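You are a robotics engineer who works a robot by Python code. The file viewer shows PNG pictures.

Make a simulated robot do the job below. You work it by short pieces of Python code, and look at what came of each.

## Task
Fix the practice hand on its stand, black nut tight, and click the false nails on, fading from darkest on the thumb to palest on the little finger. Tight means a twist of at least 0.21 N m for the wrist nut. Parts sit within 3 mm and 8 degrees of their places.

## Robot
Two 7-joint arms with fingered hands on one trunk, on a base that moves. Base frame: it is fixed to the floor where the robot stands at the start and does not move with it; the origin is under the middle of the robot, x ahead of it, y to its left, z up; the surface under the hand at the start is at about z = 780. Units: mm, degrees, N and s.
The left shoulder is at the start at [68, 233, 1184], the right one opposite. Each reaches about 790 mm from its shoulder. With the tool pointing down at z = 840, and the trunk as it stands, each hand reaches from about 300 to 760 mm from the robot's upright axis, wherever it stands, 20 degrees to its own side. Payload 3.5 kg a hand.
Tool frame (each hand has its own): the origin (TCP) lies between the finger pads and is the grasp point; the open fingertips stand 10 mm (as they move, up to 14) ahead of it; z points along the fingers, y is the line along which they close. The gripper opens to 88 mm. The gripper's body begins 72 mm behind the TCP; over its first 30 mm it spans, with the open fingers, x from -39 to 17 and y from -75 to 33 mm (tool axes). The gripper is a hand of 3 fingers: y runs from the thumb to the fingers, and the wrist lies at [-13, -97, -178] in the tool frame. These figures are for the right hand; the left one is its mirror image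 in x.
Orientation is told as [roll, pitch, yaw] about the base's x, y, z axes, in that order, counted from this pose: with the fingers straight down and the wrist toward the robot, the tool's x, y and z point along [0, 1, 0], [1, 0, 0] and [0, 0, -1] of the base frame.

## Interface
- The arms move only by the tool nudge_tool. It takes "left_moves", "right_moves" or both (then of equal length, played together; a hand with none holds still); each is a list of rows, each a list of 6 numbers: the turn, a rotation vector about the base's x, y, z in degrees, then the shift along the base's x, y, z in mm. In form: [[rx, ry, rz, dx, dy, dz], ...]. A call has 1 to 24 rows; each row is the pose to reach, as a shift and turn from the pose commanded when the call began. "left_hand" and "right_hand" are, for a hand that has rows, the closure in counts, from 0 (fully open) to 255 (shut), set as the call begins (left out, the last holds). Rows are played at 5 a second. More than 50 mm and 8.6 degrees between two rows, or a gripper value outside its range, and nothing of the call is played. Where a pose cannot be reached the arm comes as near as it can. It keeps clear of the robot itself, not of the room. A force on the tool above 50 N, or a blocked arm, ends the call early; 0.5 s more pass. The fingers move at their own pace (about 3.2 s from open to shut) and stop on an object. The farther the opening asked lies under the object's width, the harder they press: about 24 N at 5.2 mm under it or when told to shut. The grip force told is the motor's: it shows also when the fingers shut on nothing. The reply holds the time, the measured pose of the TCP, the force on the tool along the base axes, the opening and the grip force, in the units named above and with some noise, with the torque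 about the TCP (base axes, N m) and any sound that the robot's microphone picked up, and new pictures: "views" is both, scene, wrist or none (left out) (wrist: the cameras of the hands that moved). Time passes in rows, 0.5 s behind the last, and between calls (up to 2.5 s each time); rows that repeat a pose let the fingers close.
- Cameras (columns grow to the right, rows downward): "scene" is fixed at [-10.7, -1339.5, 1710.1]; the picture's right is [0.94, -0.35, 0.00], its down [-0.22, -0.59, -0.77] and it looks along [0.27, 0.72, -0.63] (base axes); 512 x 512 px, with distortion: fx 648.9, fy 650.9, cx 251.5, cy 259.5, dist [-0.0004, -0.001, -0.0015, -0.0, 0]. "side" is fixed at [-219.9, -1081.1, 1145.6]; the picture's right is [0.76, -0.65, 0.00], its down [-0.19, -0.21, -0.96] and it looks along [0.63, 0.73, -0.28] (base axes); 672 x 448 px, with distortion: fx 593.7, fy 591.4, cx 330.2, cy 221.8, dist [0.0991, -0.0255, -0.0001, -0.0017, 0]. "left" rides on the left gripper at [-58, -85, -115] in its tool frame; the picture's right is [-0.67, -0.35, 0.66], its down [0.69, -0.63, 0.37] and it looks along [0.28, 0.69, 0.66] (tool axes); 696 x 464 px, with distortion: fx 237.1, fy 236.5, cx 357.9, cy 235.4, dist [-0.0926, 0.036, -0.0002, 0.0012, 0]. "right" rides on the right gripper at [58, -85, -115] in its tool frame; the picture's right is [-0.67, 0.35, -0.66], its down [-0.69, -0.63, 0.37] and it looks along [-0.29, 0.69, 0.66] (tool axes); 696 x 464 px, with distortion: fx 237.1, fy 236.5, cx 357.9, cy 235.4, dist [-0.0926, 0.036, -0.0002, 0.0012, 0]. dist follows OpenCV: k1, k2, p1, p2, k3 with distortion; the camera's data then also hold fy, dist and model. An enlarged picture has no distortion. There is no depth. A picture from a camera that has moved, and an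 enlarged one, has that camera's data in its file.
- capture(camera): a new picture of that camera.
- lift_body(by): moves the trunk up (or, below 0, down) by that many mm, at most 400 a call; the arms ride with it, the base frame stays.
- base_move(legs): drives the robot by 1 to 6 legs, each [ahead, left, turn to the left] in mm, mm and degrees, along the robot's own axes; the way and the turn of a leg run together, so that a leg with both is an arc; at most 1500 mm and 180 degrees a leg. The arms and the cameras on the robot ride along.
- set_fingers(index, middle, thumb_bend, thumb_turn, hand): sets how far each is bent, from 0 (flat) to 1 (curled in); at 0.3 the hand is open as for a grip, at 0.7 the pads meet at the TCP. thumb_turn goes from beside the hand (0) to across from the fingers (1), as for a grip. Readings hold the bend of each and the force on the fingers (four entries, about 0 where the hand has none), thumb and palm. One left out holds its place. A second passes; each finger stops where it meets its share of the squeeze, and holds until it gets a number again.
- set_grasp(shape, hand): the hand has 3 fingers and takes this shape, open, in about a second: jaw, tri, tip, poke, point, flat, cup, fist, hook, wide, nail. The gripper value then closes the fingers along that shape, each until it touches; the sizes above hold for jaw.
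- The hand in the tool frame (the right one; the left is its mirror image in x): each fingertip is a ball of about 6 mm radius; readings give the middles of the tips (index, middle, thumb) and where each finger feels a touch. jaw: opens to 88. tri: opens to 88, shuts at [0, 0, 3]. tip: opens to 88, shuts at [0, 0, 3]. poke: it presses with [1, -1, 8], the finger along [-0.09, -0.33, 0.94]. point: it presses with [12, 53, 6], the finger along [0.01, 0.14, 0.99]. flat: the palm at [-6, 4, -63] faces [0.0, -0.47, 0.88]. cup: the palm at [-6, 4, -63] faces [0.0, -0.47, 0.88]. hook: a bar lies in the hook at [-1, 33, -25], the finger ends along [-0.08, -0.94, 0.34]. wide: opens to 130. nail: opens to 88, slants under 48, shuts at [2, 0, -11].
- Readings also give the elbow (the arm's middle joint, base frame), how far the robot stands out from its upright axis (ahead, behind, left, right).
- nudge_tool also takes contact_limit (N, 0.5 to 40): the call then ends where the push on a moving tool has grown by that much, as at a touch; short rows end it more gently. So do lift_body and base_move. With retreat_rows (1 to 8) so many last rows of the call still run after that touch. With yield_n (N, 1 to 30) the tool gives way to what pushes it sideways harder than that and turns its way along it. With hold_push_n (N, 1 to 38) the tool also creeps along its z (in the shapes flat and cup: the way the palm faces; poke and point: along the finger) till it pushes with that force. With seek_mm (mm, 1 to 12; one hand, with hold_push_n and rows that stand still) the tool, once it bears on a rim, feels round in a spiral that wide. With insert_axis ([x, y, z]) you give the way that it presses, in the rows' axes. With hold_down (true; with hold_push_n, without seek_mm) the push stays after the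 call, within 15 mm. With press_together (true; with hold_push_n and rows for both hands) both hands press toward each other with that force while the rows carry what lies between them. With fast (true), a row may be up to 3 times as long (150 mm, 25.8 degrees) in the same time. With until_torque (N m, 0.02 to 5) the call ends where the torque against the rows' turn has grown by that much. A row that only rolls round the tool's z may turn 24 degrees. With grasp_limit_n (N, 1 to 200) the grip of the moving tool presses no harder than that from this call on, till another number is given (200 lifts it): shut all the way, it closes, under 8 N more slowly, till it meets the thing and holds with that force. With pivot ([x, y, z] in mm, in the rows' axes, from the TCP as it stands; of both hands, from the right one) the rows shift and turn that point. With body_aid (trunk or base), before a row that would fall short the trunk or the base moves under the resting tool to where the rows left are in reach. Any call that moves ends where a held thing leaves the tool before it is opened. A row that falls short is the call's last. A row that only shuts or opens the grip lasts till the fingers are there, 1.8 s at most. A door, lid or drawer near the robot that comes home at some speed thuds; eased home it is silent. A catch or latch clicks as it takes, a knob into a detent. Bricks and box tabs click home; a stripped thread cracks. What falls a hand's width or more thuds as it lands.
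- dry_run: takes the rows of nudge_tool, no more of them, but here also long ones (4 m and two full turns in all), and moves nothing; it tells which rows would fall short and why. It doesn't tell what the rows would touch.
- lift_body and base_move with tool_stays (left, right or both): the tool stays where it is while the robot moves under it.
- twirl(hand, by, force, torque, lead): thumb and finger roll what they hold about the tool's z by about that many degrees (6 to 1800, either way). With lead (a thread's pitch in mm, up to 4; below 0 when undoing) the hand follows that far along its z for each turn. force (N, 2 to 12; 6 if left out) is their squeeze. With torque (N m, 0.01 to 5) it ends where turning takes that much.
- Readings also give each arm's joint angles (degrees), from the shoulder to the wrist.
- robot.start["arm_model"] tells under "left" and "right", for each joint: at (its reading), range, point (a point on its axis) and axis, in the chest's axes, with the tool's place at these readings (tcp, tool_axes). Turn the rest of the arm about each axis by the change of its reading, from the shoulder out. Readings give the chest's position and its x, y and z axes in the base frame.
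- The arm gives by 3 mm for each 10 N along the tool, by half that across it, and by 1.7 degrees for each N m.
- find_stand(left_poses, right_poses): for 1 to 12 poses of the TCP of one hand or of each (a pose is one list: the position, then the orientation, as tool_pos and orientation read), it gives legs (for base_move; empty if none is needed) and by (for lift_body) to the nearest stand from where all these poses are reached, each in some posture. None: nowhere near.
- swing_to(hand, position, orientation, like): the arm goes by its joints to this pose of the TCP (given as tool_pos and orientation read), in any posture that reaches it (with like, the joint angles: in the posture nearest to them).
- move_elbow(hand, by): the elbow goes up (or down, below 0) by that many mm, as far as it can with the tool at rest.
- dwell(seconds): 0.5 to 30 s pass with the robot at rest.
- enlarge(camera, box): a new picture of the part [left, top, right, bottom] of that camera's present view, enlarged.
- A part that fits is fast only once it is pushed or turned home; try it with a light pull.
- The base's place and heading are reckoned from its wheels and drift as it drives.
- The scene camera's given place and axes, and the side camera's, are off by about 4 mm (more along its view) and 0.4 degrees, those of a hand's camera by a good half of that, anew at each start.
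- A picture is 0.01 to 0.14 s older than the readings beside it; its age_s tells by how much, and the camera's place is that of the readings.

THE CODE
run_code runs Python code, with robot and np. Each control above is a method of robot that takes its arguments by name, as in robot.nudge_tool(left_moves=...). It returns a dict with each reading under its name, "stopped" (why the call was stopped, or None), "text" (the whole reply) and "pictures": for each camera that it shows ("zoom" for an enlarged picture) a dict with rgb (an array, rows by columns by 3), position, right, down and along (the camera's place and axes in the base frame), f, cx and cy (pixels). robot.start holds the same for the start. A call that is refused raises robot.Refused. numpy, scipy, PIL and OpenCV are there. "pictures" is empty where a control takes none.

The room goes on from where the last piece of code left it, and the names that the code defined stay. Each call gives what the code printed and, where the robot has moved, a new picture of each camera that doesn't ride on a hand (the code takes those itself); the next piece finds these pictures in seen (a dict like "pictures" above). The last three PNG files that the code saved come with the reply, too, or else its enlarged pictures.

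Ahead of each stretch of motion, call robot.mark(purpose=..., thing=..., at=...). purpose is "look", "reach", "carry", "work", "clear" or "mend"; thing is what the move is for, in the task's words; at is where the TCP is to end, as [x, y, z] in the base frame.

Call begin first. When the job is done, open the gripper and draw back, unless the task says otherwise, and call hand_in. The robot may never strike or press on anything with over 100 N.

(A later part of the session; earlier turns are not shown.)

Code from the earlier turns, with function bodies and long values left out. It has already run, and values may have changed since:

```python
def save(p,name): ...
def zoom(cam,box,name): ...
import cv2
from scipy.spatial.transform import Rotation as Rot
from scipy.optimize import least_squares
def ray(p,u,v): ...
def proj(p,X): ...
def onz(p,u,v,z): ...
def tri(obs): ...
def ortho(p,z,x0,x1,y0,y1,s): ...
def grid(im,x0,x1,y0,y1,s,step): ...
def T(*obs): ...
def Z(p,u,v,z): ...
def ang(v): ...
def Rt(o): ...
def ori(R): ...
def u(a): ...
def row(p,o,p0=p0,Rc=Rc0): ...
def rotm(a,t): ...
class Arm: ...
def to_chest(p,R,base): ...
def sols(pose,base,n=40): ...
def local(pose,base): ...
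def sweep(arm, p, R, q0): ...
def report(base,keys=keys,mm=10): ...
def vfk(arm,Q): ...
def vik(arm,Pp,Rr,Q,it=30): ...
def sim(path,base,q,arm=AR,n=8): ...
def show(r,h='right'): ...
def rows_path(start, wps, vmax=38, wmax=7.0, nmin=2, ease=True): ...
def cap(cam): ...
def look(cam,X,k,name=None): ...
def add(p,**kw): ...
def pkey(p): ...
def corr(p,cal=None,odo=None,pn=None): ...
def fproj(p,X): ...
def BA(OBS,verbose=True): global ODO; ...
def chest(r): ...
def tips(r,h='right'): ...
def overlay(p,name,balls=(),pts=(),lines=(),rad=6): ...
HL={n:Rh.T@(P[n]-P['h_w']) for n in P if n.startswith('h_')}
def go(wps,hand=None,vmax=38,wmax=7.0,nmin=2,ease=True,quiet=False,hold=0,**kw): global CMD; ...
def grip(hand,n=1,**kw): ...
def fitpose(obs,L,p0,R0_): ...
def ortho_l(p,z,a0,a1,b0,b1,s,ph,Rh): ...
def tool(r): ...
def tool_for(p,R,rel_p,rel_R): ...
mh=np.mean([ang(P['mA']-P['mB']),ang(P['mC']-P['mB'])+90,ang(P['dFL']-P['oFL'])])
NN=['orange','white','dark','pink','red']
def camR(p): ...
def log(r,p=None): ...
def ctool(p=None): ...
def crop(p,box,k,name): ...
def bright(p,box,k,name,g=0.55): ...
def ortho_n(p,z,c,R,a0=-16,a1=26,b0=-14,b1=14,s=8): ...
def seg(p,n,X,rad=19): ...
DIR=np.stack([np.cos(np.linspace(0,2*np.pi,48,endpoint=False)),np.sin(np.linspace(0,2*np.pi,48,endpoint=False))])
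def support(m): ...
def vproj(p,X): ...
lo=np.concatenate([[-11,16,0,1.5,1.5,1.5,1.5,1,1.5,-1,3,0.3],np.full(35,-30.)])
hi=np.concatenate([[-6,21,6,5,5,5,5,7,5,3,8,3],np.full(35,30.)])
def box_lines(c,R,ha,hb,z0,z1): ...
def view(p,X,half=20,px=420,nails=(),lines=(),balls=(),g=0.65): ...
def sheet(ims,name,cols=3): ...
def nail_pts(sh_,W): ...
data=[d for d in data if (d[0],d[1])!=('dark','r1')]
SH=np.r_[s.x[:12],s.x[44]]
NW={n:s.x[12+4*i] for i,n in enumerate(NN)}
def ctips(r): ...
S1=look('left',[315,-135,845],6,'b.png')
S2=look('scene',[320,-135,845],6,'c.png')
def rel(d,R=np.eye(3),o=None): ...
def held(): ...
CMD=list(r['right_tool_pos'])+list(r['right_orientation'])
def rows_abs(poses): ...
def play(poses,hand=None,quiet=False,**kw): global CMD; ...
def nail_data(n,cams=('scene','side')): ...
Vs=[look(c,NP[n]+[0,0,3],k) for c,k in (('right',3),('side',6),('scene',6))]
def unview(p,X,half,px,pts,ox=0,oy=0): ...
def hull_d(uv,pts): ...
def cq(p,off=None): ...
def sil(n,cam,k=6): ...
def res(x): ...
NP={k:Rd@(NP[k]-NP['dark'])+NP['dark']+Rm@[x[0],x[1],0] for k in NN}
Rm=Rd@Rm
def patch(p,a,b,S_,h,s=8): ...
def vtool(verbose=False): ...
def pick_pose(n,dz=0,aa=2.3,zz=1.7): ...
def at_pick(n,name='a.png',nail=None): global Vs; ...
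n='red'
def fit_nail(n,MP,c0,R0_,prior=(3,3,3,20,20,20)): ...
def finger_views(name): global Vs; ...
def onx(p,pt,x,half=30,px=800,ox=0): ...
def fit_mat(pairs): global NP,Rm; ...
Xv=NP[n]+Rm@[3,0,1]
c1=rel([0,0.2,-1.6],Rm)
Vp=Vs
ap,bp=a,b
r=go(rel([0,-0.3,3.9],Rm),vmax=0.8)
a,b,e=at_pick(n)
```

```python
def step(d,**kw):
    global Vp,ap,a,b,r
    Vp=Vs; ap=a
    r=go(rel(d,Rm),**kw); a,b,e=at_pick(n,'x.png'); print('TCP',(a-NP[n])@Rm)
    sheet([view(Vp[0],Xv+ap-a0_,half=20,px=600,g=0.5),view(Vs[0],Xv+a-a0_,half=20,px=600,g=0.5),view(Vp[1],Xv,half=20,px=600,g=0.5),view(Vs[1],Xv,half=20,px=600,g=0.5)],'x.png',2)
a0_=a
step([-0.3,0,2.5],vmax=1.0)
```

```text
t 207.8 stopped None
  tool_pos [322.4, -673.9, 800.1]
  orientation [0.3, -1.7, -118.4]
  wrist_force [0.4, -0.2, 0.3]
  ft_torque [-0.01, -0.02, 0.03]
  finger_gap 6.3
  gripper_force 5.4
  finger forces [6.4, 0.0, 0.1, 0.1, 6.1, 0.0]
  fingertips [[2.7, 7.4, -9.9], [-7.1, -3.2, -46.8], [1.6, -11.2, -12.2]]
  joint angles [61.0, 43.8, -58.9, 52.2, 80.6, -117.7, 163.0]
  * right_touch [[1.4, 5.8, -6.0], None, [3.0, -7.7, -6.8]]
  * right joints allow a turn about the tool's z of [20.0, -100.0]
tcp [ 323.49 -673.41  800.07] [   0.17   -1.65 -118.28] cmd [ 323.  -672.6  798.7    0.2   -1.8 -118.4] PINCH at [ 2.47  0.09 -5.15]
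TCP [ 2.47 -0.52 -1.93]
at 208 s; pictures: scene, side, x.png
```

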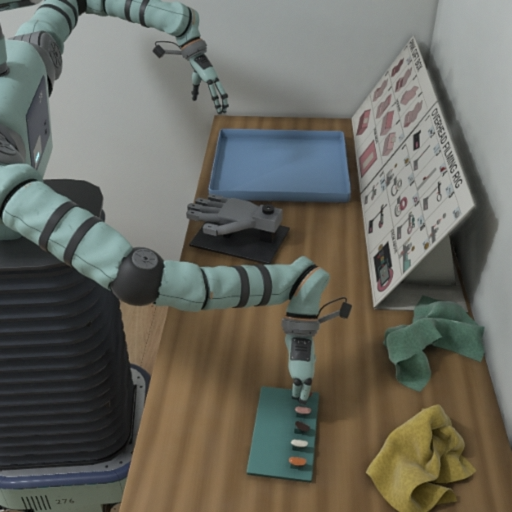

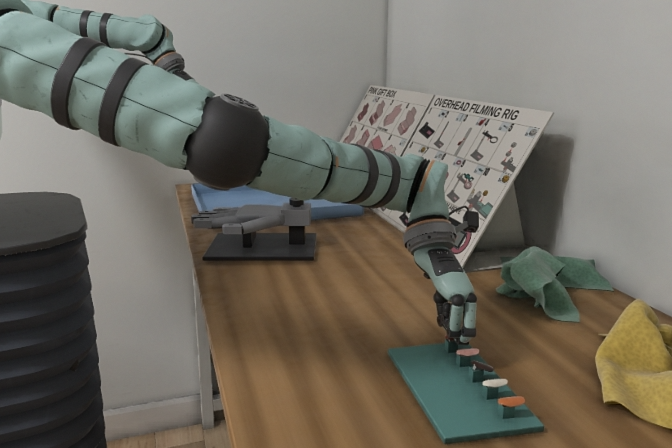

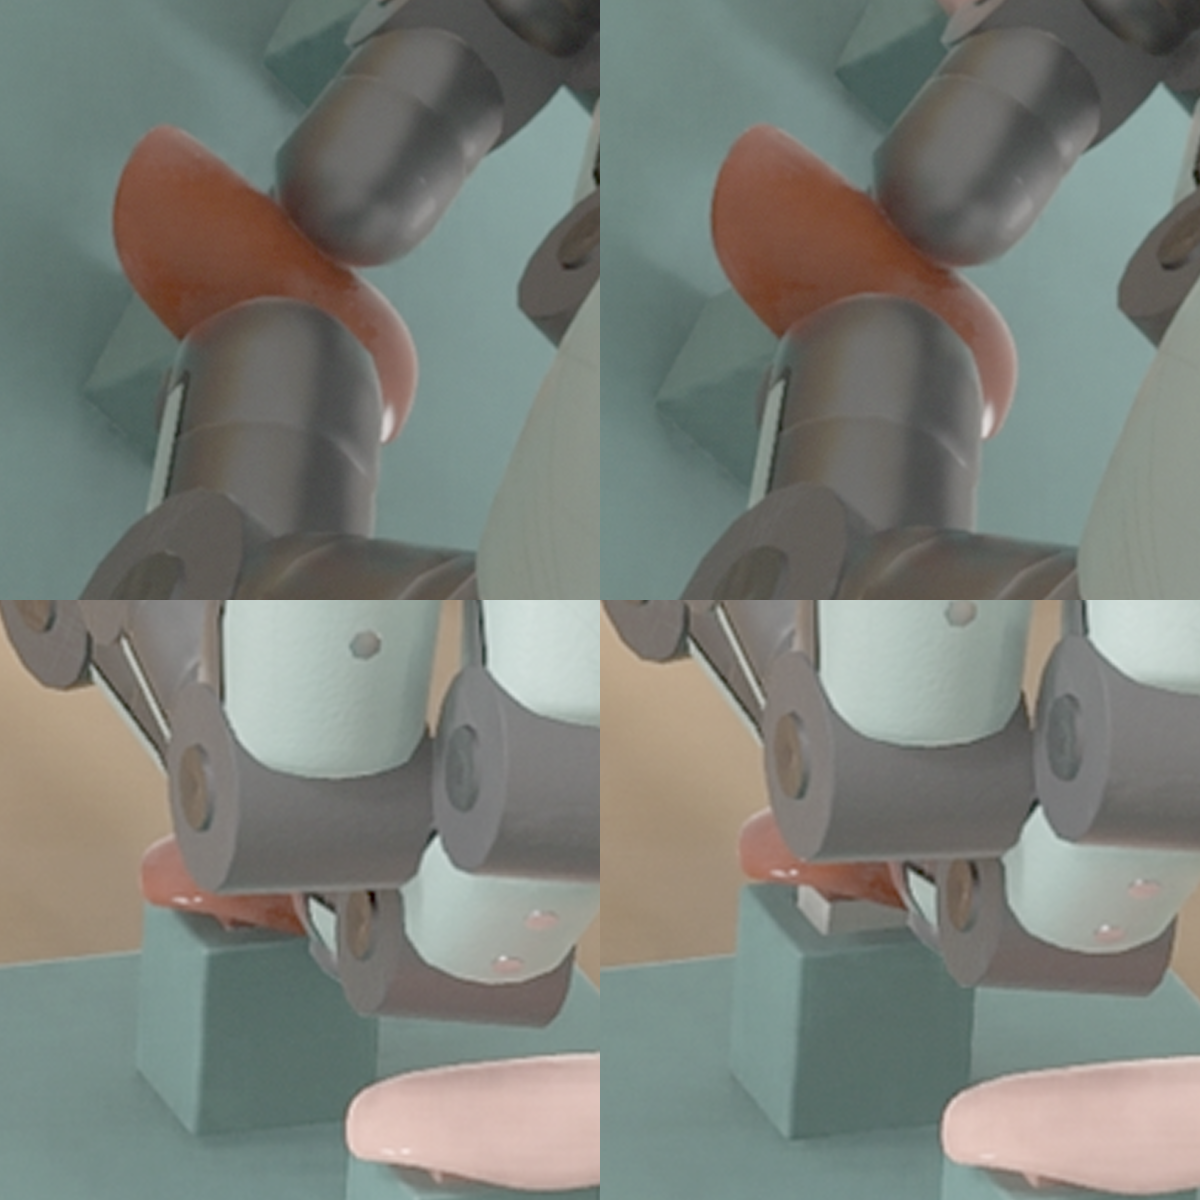

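```python
robot.mark(purpose='carry',thing='red false nail',at=[279,-128,840])
step([0,0,7],vmax=2.5)
```

```text
t 209.3 stopped None
  tool_pos [322.8, -672.8, 806.7]
  orientation [0.2, -1.7, -118.4]
  wrist_force [1.2, 0.0, 0.2]
  ft_torque [-0.01, -0.03, 0.0]
  finger_gap 6.3
  gripper_force 4.8
  finger forces [6.1, 0.1, 0.0, 0.1, 5.9, 0.1]
  fingertips [[2.7, 7.4, -9.9], [-7.1, -3.2, -46.8], [1.6, -11.2, -12.2]]
  joint angles [61.3, 44.4, -58.5, 53.4, 81.6, -119.4, 163.9]
  * right_touch [[0.6, 5.3, -5.6], None, [3.1, -6.8, -7.3]]
  * right joints allow a turn about the tool's z of [20.0, -100.0]
tcp [ 323.98 -672.5   807.42] [   0.14   -1.72 -118.28] cmd [ 323.  -672.6  805.7    0.2   -1.8 -118.4] PINCH at [2.47 1.12 2.21]
TCP [2.46 0.52 5.42]
at 209 s; pictures: scene, side, x.png
```

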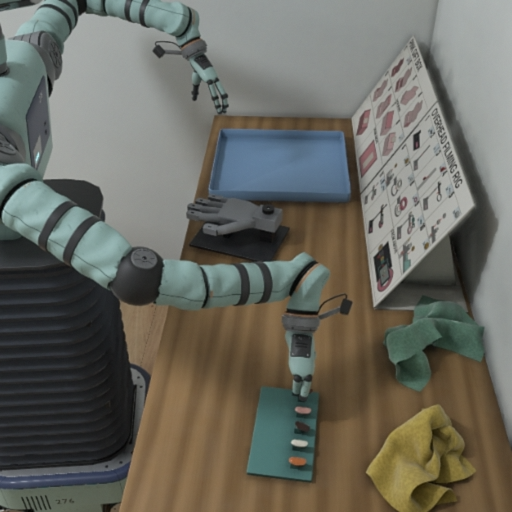

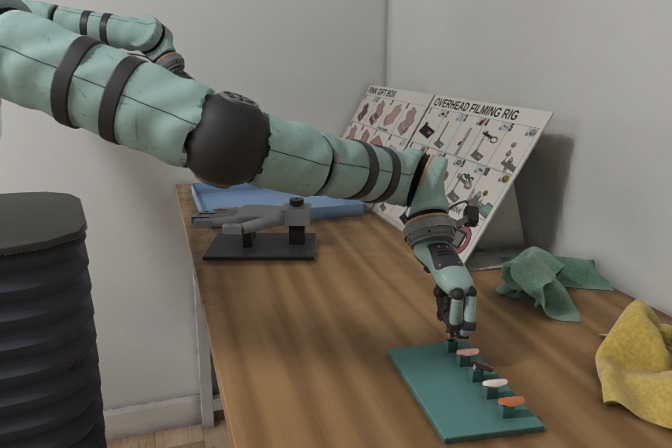

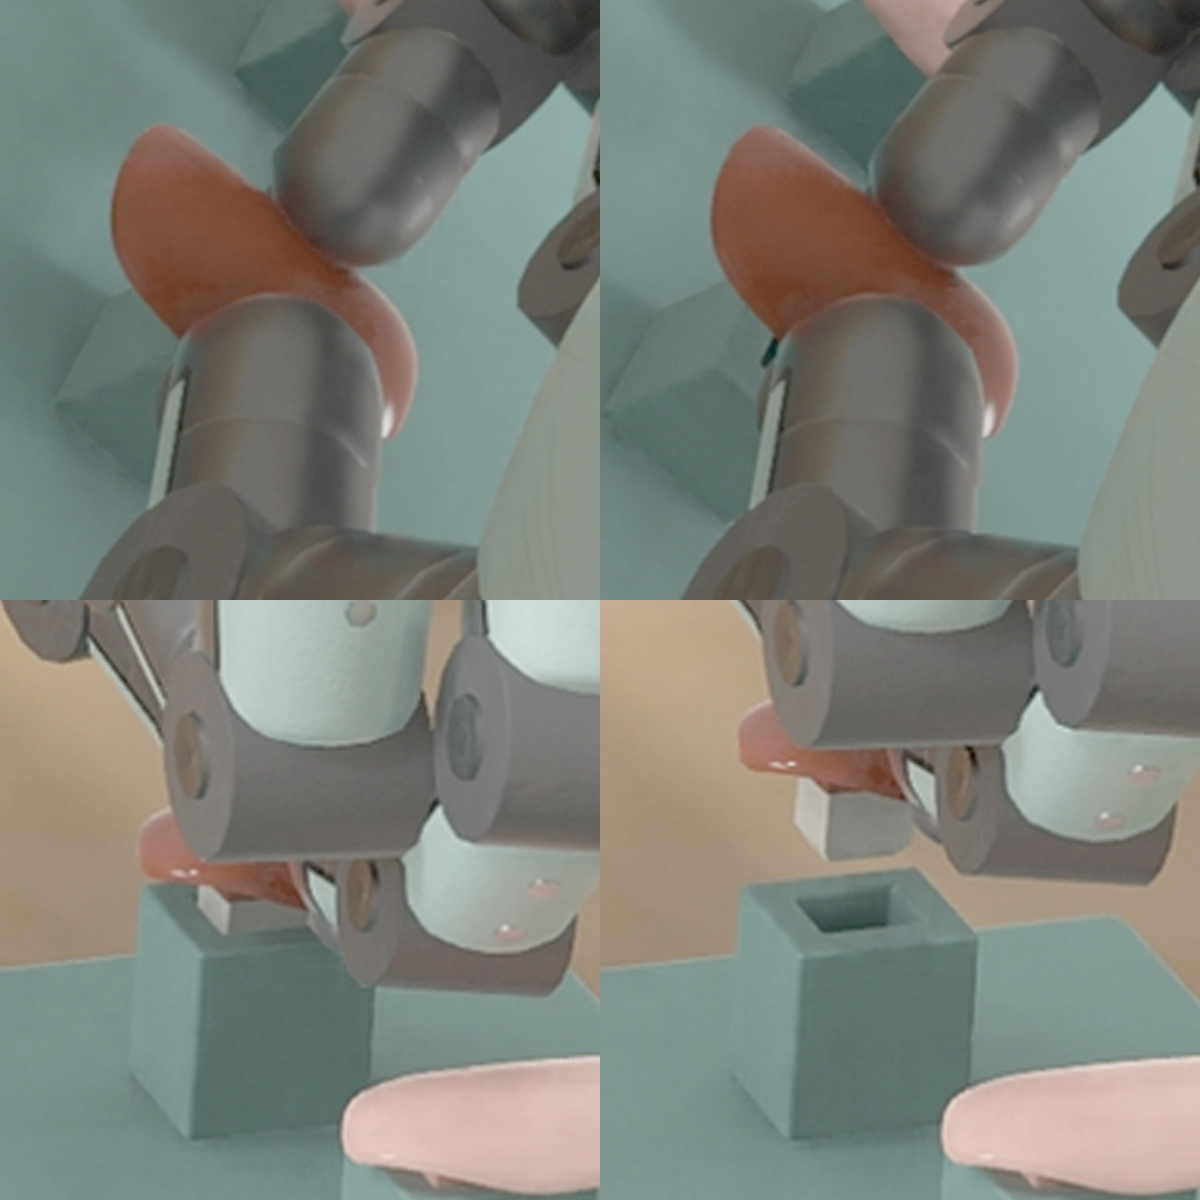

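```python
fit_mat([(k,c) for k in ('orange','white','pink') for c in ('scene','side')])
NREL=(b.T@(NP[n]+[0,0,2.7]-ap),b.T@Rm); print(NREL[0])
cn=a+b@NREL[0]
sheet([view(Vs[1],Xv,half=20,px=700,g=0.5,nails=[(n,cn,Rm)],lines=box_lines(cn,Rm,3.3,2.3,0,-4.3)+box_lines(NP[n],Rm,3.5,2.5,0,0)),view(Vs[0],cn,half=20,px=700,g=0.5,nails=[(n,cn,Rm)])],'a.png',2)
Vheld=Vs[0]
Rs=rotm([0,0,1],np.radians(140.3))
hp,hR=fitpose([(S1,'h_th',327,68),(S1,'h_ix',495.5,158),(S1,'h_mi',487.5,253.5),(S1,'h_ri',399.5,356),(S2,'h_th',260,344.5),(S2,'h_ix',157,262),(S2,'h_mi',163,220.5),(S2,'h_ri',210,188.5),(S2,'h_li',284.5,164.5)],HL,np.array([438.3,-209.3,860]),Rs)
FN={'dark':'h_th','red':'h_ix','orange':'h_mi','pink':'h_ri','white':'h_li'}
Rs=rotm([0,0,1],np.radians(ang(hR[:,0])))
SK={k:hp+hR@HL[v] for k,v in FN.items()}; print(SK)
tg=np.array(tool_for(SK[n]+[0,0,13],Rs,*NREL)); print(tg)
c=np.array(CMD)
wps=[c+[-2,6,24,0,0,4],[305,-470,872,0,-1.8,-58],[290,-250,885,0,-1.8,15],tg+[1,-14,16,0,0,-4],tg]
print(robot.dry_run(right_moves=rows_path(CMD,wps,36,7.9)[0])['text'],len(rows_path(CMD,wps,36,7.9)[0]))
```

```text
mat [0.41 1.31 0.05] 5
[-2.13 -1.7  -4.69]
pos [ 437.11 -210.82  861.92] rpy [  0.16   0.04 138.71] res 2.3
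{'dark': array([ 302.64, -194.1 ,  846.89]), 'red': array([ 281.55, -127.49,  846.52]), 'orange': array([ 291.47, -101.11,  846.44]), 'pink': array([315.13, -86.21, 846.36]), 'white': array([348.55, -80.32, 846.35])}
[ 281.14 -124.7   854.89    0.14   -1.72   48.89]
every row is in reach
right fingertips at the last pose, as now bent (base frame): [[285.0, -117.0, 866.0], [285.0, -133.0, 901.0], [273.0, -132.0, 867.0]] 23
at 209 s; pictures: scene, side, a.png
```

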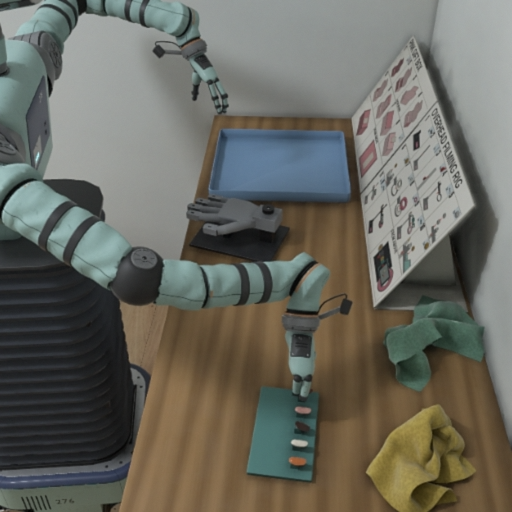

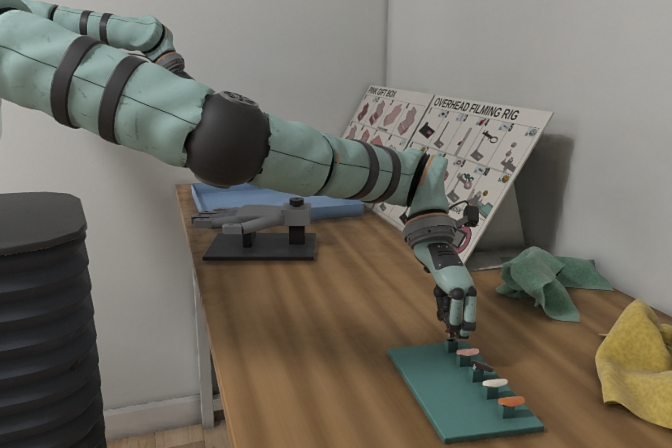

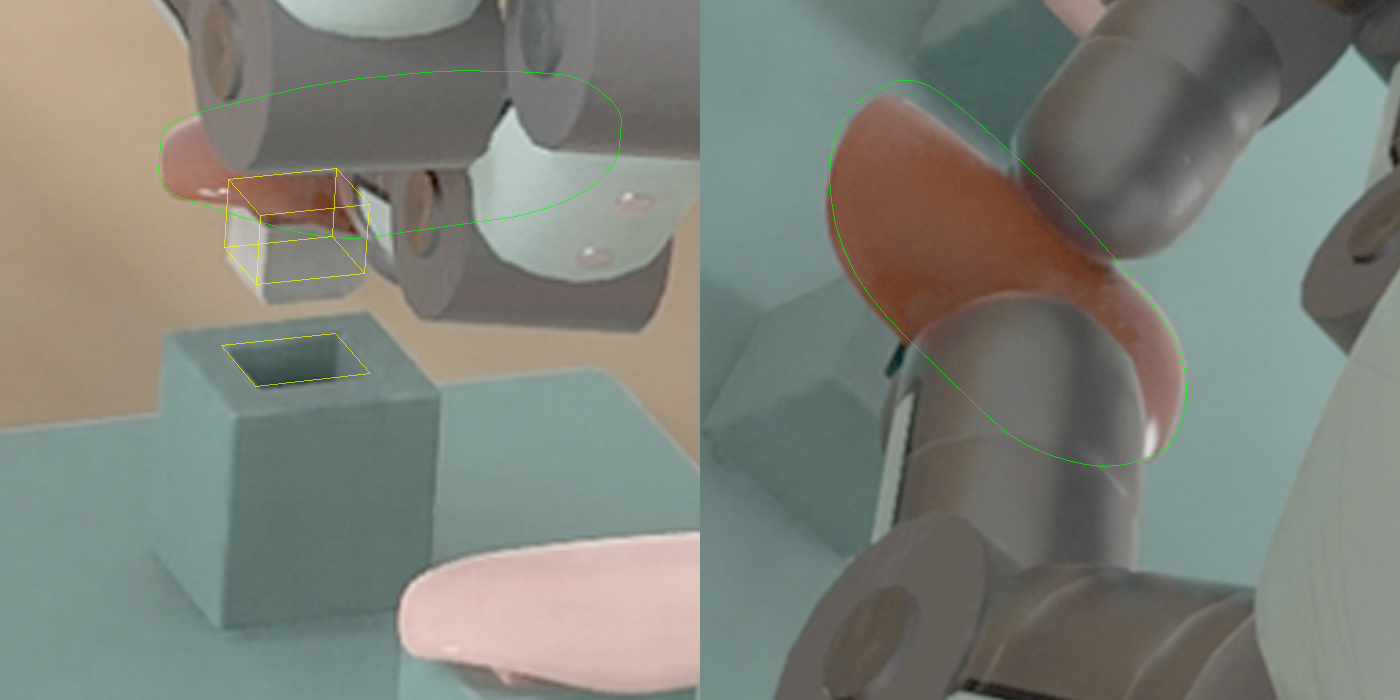

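```python
NREL=(NREL[0]+[0,0,0.4],NREL[1])
r=go(wps,vmax=36,wmax=7.9,hold=1); log(r)
def place_views(n,name='a.png',off=np.zeros(3)):
    global Vs
    a,b=ctool(); a=a+off; cn=a+b@NREL[0]; Rn=b@NREL[1]; print('nail rel socket',(cn-SK[n])@Rs,Rot.from_matrix(Rs.T@Rn).as_euler('xyz',degrees=True))
    X=(cn+SK[n])/2
    Vs=[look(c,X,k) for c,k in (('right',4),('side',6),('left',6),('scene',6))]
    Vs[0]['position']=Vs[0]['position']+off
    sheet([view(p,X,half=22,px=600,g=0.5,nails=[(n,cn,Rn)],lines=box_lines(cn,Rn,3.3,2.3,-4.2,-4.2)+box_lines(SK[n],Rs,3.5,2.5,0,0)) for p in Vs],name,2)
    return cn,Rn
cn,Rn=place_views(n)
Q0=look('right',SK['orange'],1.6,'b.png'); Q1=cap('right'); save(Q1,'c.png')
```

```text
t 215.0 stopped None
  tool_pos [281.2, -128.1, 854.7]
  orientation [0.1, -1.9, 48.9]
  wrist_force [-0.1, 0.0, -0.4]
  ft_torque [-0.02, -0.07, 0.0]
  finger_gap 5.7
  gripper_force 5.0
  finger forces [7.9, 0.2, 0.0, 0.1, 6.9, 0.0]
  fingertips [[2.7, 6.5, -10.7], [-7.1, -3.2, -46.8], [2.4, -9.9, -11.9]]
  joint angles [68.0, 28.4, -76.0, 109.7, 60.6, -64.7, 53.3]
  * right_touch [[0.6, 3.3, -6.6], None, [3.7, -8.1, -6.7]]
  * right joints allow a turn about the tool's z of [80.0, -260.0]
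nail rel socket [-1.81  1.97 13.04] [-0.25 -0.04 -0.15]
at 215 s; pictures: scene, side, a.png, b.png, c.png
```

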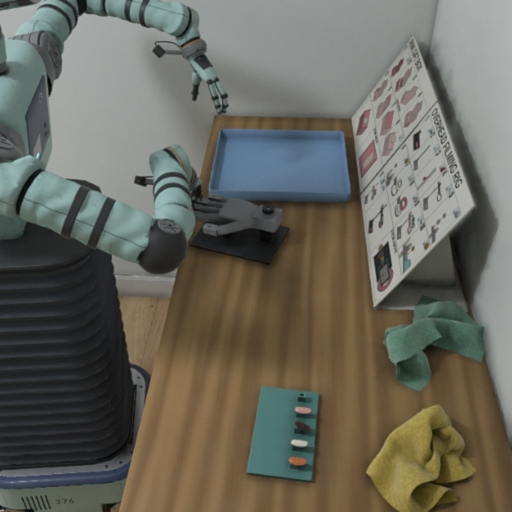

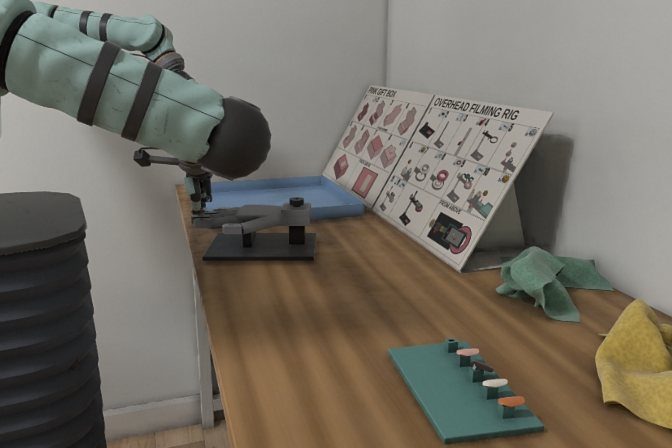

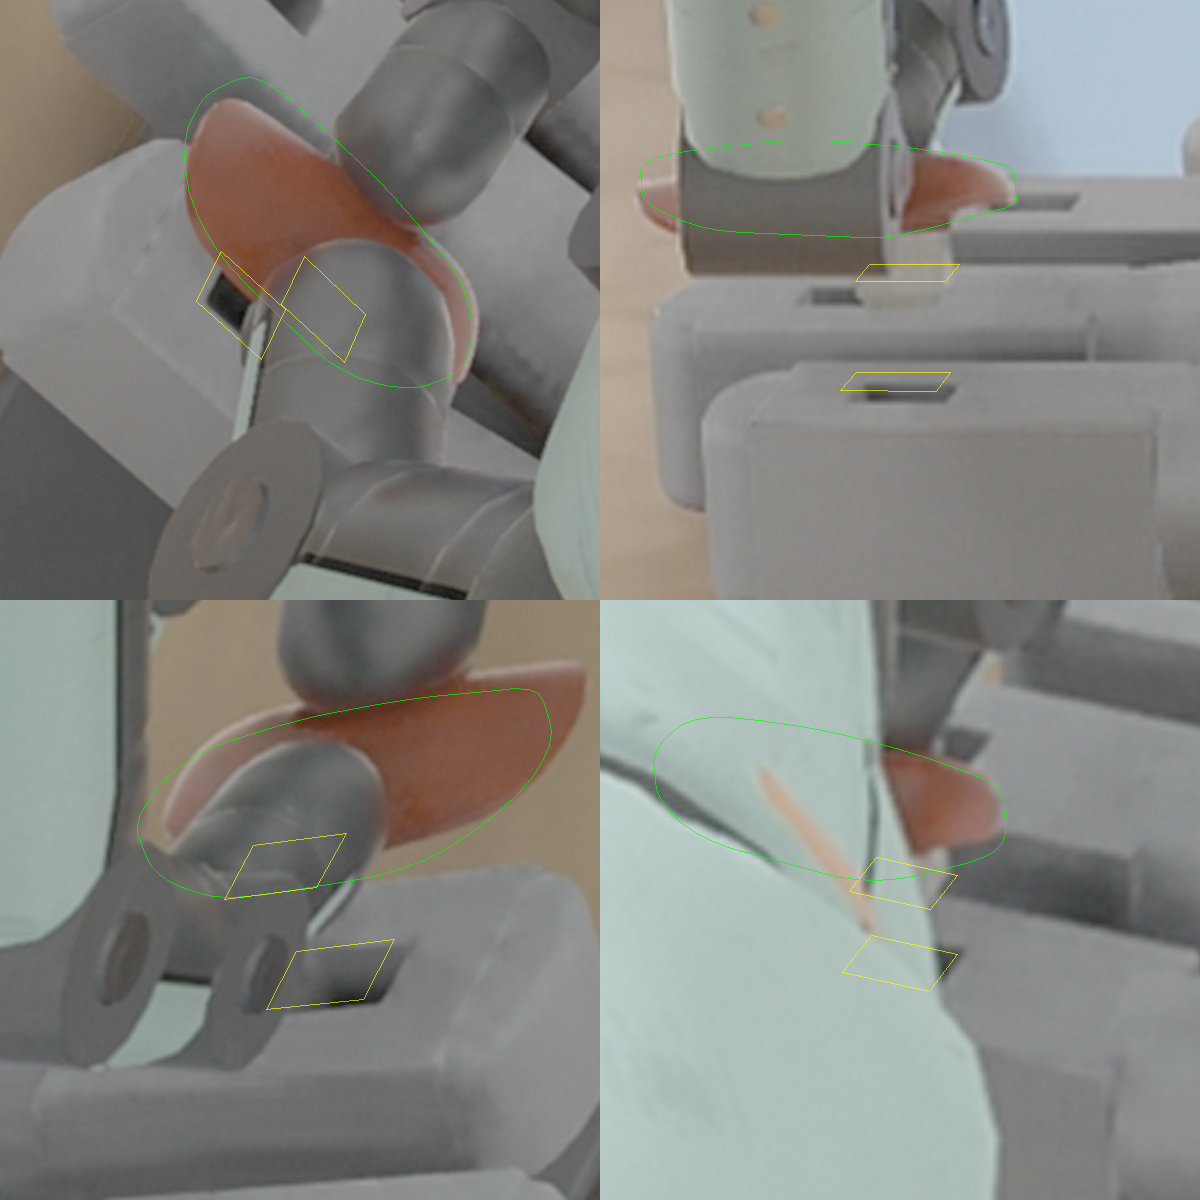

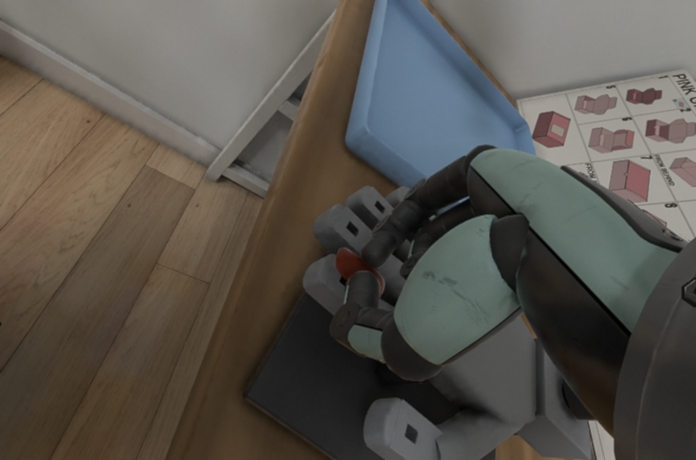

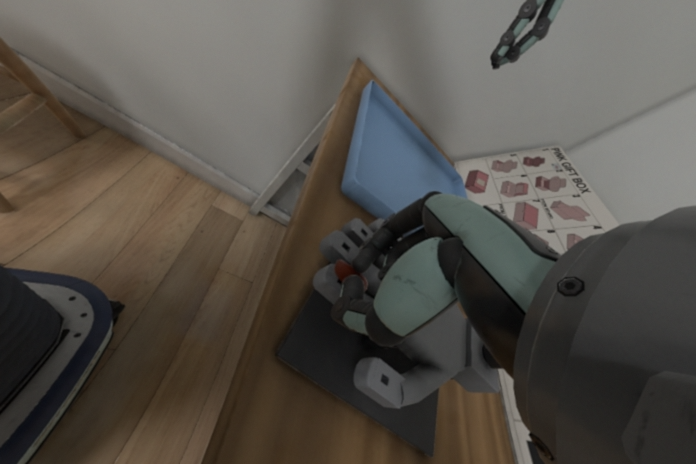

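```python
def rect_img(p,X,R,h=8,s=10):
    g=np.arange(-h,h+1e-6,1/s); A,B=np.meshgrid(g,g)
    uv=vproj(corr(p),np.stack([A.ravel(),B.ravel(),0*A.ravel()],1)@R.T+X).astype('float32')
    return cv2.remap(np.log(np.asarray(p['rgb']).astype('float32').mean(2)+25),uv[:,0].reshape(A.shape),uv[:,1].reshape(A.shape),cv2.INTER_CUBIC)
def find_socket(p,X,R):
    I=cv2.GaussianBlur(rect_img(p,X,R),(0,0),1.2); gy,gx=np.gradient(I); f=lambda v:np.tanh(v/0.02)
    cx=cv2.blur(f(gx),(1,44)); cy=cv2.blur(f(gy),(64,1)); d=np.arange(-40,41); ii=80+d
    S=cx[np.ix_(ii,ii+35)]-cx[np.ix_(ii,ii-35)]+cy[np.ix_(ii+25,ii)]-cy[np.ix_(ii-25,ii)]
    S=cv2.GaussianBlur(S,(0,0),1); j,i=np.unravel_index(S.argmax(),S.shape)
    Y=X+R@[d[i]/10,d[j]/10,0]
    vis=cv2.cvtColor(cv2.normalize(I,None,0,255,cv2.NORM_MINMAX).astype('uint8'),cv2.COLOR_GRAY2RGB); cv2.rectangle(vis,(int(ii[i]-35),int(ii[j]-25)),(int(ii[i]+35),int(ii[j]+25)),(255,255,0),1)
    return vproj(corr(p),Y[None])[0],S.max(),vis,(d[i]/10,d[j]/10)
def cam_offset(cam,ks,z=6,prior=2.0,vis=None):
    ob=[]
    for k in ks:
        p=look(cam,SK[k],z); uv,sc,v,dd=find_socket(p,SK[k],Rs); print(cam,k,round(float(sc),2),dd,end=' | ')
        if vis is not None: vis.append(v)
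        if sc>1.7: ob.append((k,ray(corr(p),*uv)))
    A=np.eye(3)*(0.1/prior)**2; b_=np.zeros(3)
    for k,(o,d) in ob: M=np.eye(3)-np.outer(d,d); A+=M; b_+=M@(SK[k]-o)
    off=np.linalg.solve(A,b_); print('\n off',off,[round(float(np.linalg.norm(np.cross(SK[k]-o-off,d))),2) for k,(o,d) in ob])
    return off
# better socket layout from the close pictures taken earlier
for k in SK: SK[k]=SK[k]+[0.35,-0.3,-0.8]
vis=[]
offR=cam_offset('right',['dark','orange','pink'],6,vis=vis)
offL=cam_offset('left',['dark','orange','pink','white'],6,vis=vis)
sheet(vis,'b.png',4)
cn,Rn=place_views(n,'x.png',offR); Vs[2]['position']=Vs[2]['position']+offL
Xp=cn.copy()
sheet([view(p,Xp,half=22,px=700,g=0.5,nails=[(n,cn,Rn)],lines=box_lines(cn,Rn,3.3,2.3,-4.2,-4.2)+box_lines(SK[n],Rs,3.5,2.5,0,0)) for p in Vs],'a.png',2)
```

```text
right dark 3.97 (np.float64(-0.7), np.float64(-0.5)) | right orange 3.96 (np.float64(-0.6), np.float64(-1.4)) | right pink 3.95 (np.float64(-0.7), np.float64(-1.9)) | 
 off [-0.17 -0.17 -1.11] [0.33, 0.12, 0.23]
left dark 0.62 (np.float64(-1.7), np.float64(0.6)) | left orange 3.93 (np.float64(1.5), np.float64(0.0)) | left pink 3.94 (np.float64(1.3), np.float64(-0.4)) | left white 3.96 (np.float64(1.5), np.float64(-0.6)) | 
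 off [ 0.89 -2.7  -1.53] [0.15, 0.16, 0.15]
nail rel socket [-1.34  2.22 12.73] [-0.25 -0.04 -0.15]
at 215 s; pictures: b.png, x.png, a.png
```

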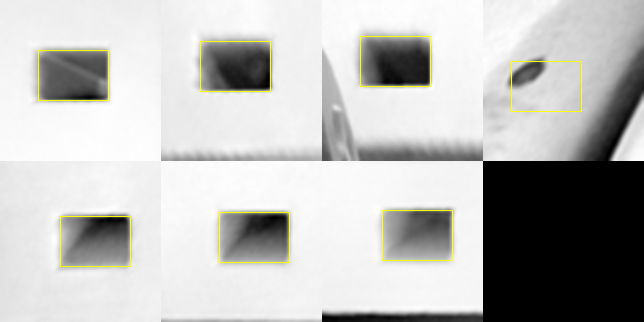

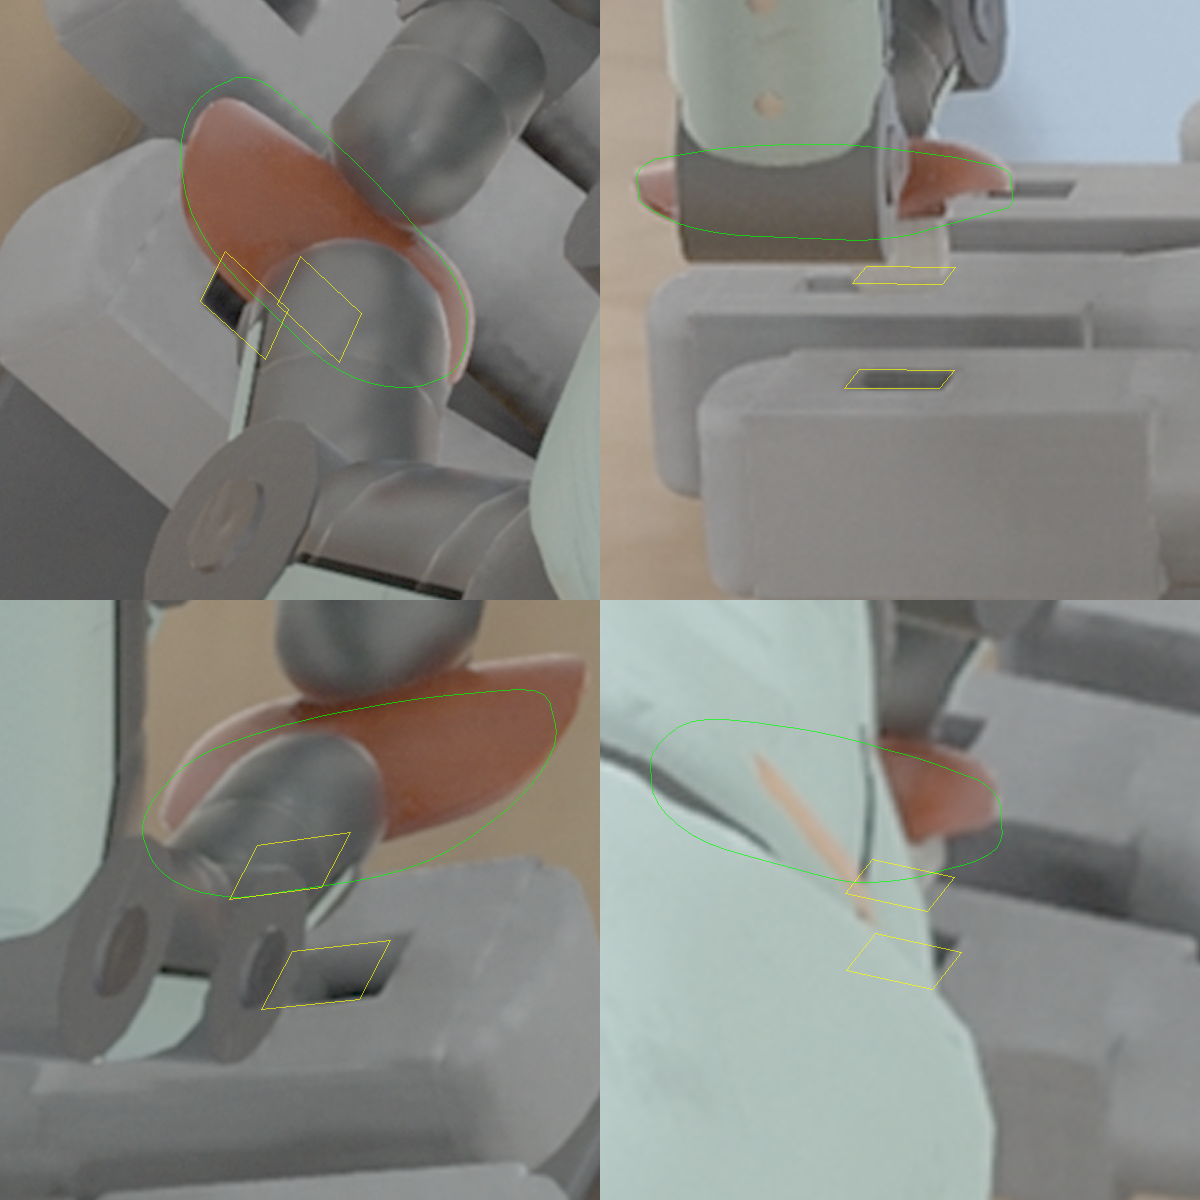

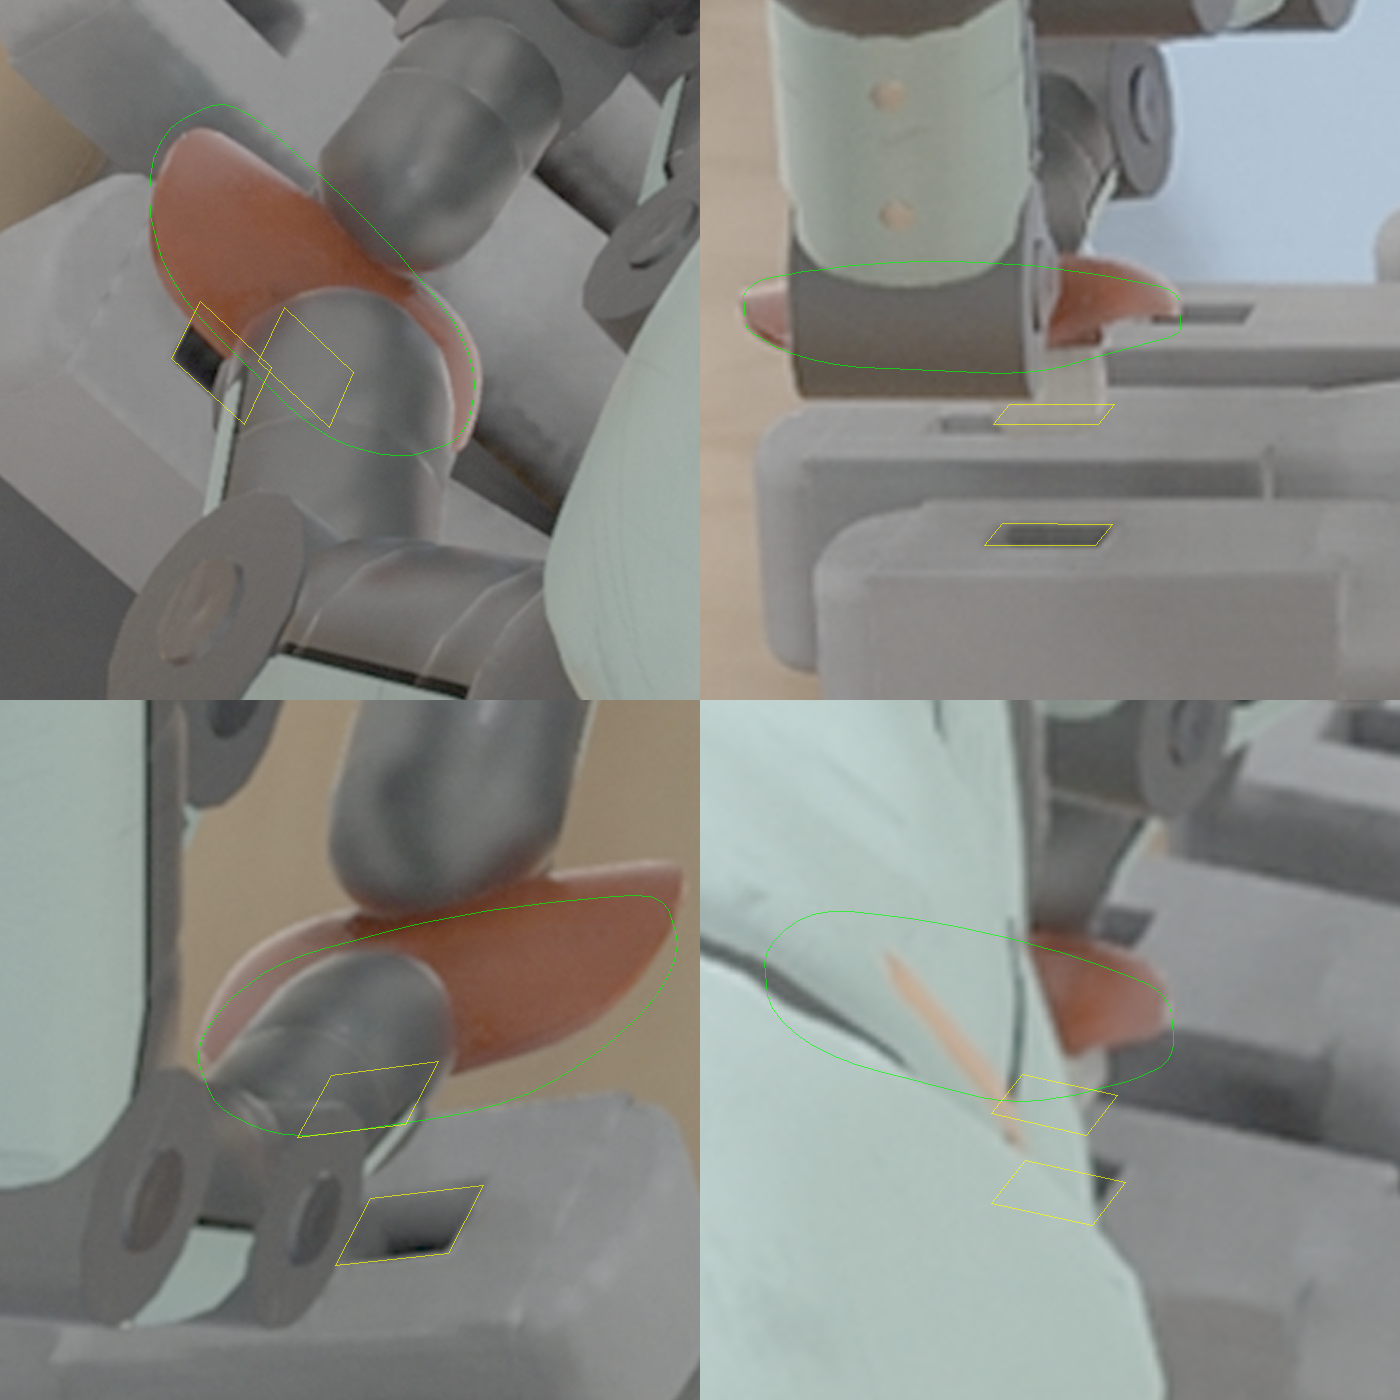

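```python
def MPs(X,half,px,r_=None,s_=None,l_=None,c_=None):
    return [(p,unview(p,X,half,px,pts,ox,oy)) for p,pts,ox,oy in zip(Vs,(r_,s_,l_,c_),(0,px,0,px),(0,0,px,px)) if pts]
MP=MPs(Xp,22,700,[(190,128),(165,160),(152,210),(158,270),(185,315),(220,350),(250,152),(300,190),(440,300),(470,345),(482,390),(472,435)],
[(741,303),(755,285),(750,330),(780,346),(1100,256),(1140,266),(1175,290),(1178,312)],
[(600,866),(670,861),(684,885),(665,945),(620,1005),(560,1045),(480,1070),(330,915),(270,940),(225,985),(203,1035)],
[(1050,930),(1110,945),(1155,975),(1170,1010),(1160,1030),(1075,1055)])
cn2,Rn2=fit_nail(n,MP,SK[n]+[0,0,13],Rs)
# refine the shell's shape together with the pose, using these and the holder views
def res(x):
    sh_=x[:13]; r_=[]
    Rn=Rs@Rot.from_euler('xyz',x[16:19],degrees=True).as_matrix()
    for p,pts in MP:
        q=corr(p); sc=q['f']/((cn2-q['position'])@q['along'])
        r_.append(hull_d(vproj(q,nail_pts(sh_,x[19+4])@Rn.T+SK[n]+Rs@x[13:16]),pts)/sc/0.2)
    for j,(k,v,q,s,sc) in enumerate(data):
        e=((vproj(q,nail_pts(sh_,x[19+NN.index(k)])@Rm0.T+NP0[k])@DIR).max(0)-s)/sc
        t=np.linalg.lstsq(DIR.T,e,rcond=None)[0]; r_.append((e-DIR.T@t)/0.4); r_.append(t/0.5)
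    return np.concatenate(r_)
Rm0=rotm([0,0,1],np.radians(mh-90)); NP0={'orange':[255.45,-789.94,802],'white':[271.44,-760.1,802],'dark':[287.48,-730.19,802],'pink':[303.44,-700.23,802],'red':[319.34,-670.25,802]}
x0=np.r_[SH,(cn2-SK[n])@Rs,0,0,0,[NW[k] for k in NN]]
s=least_squares(res,x0,bounds=(np.r_[lo[:12],np.full(12,-30)],np.r_[hi[:12],np.full(12,30)])); print(s.x[:13],'\npose',s.x[13:19],s.x[19:],np.sqrt((s.fun[:37]**2).mean())*.2)
SH_old=SH.copy(); SH=s.x[:13]; NW={k:s.x[19+i] for i,k in enumerate(NN)}; NW['dark']=max(NW['dark'],15.8)
cn2=SK[n]+Rs@s.x[13:16]; Rn2=Rs@Rot.from_euler('xyz',s.x[16:19],degrees=True).as_matrix()
print('peg tip',(cn2+Rn2@[0,0,-5]-SK[n])@Rs)
sheet([view(p,Xp,half=22,px=700,g=0.5,nails=[(n,cn2,Rn2)],lines=box_lines(cn2,Rn2,3.3,2.3,0,-4.2)+box_lines(SK[n],Rs,3.5,2.5,0,0)) for p in Vs],'a.png',2)
```

```text
nail [-1.42  3.07  1.19  3.05  2.31  5.95] rms 0.4250476574825804
[-8.15 18.88  2.04  1.8   2.16  4.39  2.31  3.37  3.64  2.27  5.6   1.25  6.91] 
pose [-1.5   3.01 14.05  2.59  2.84  6.22] [13.94 11.84 15.   13.01 13.4 ] 0.3889034252702713
peg tip [-1.77  3.21  9.06]
at 215 s; pictures: a.png
```

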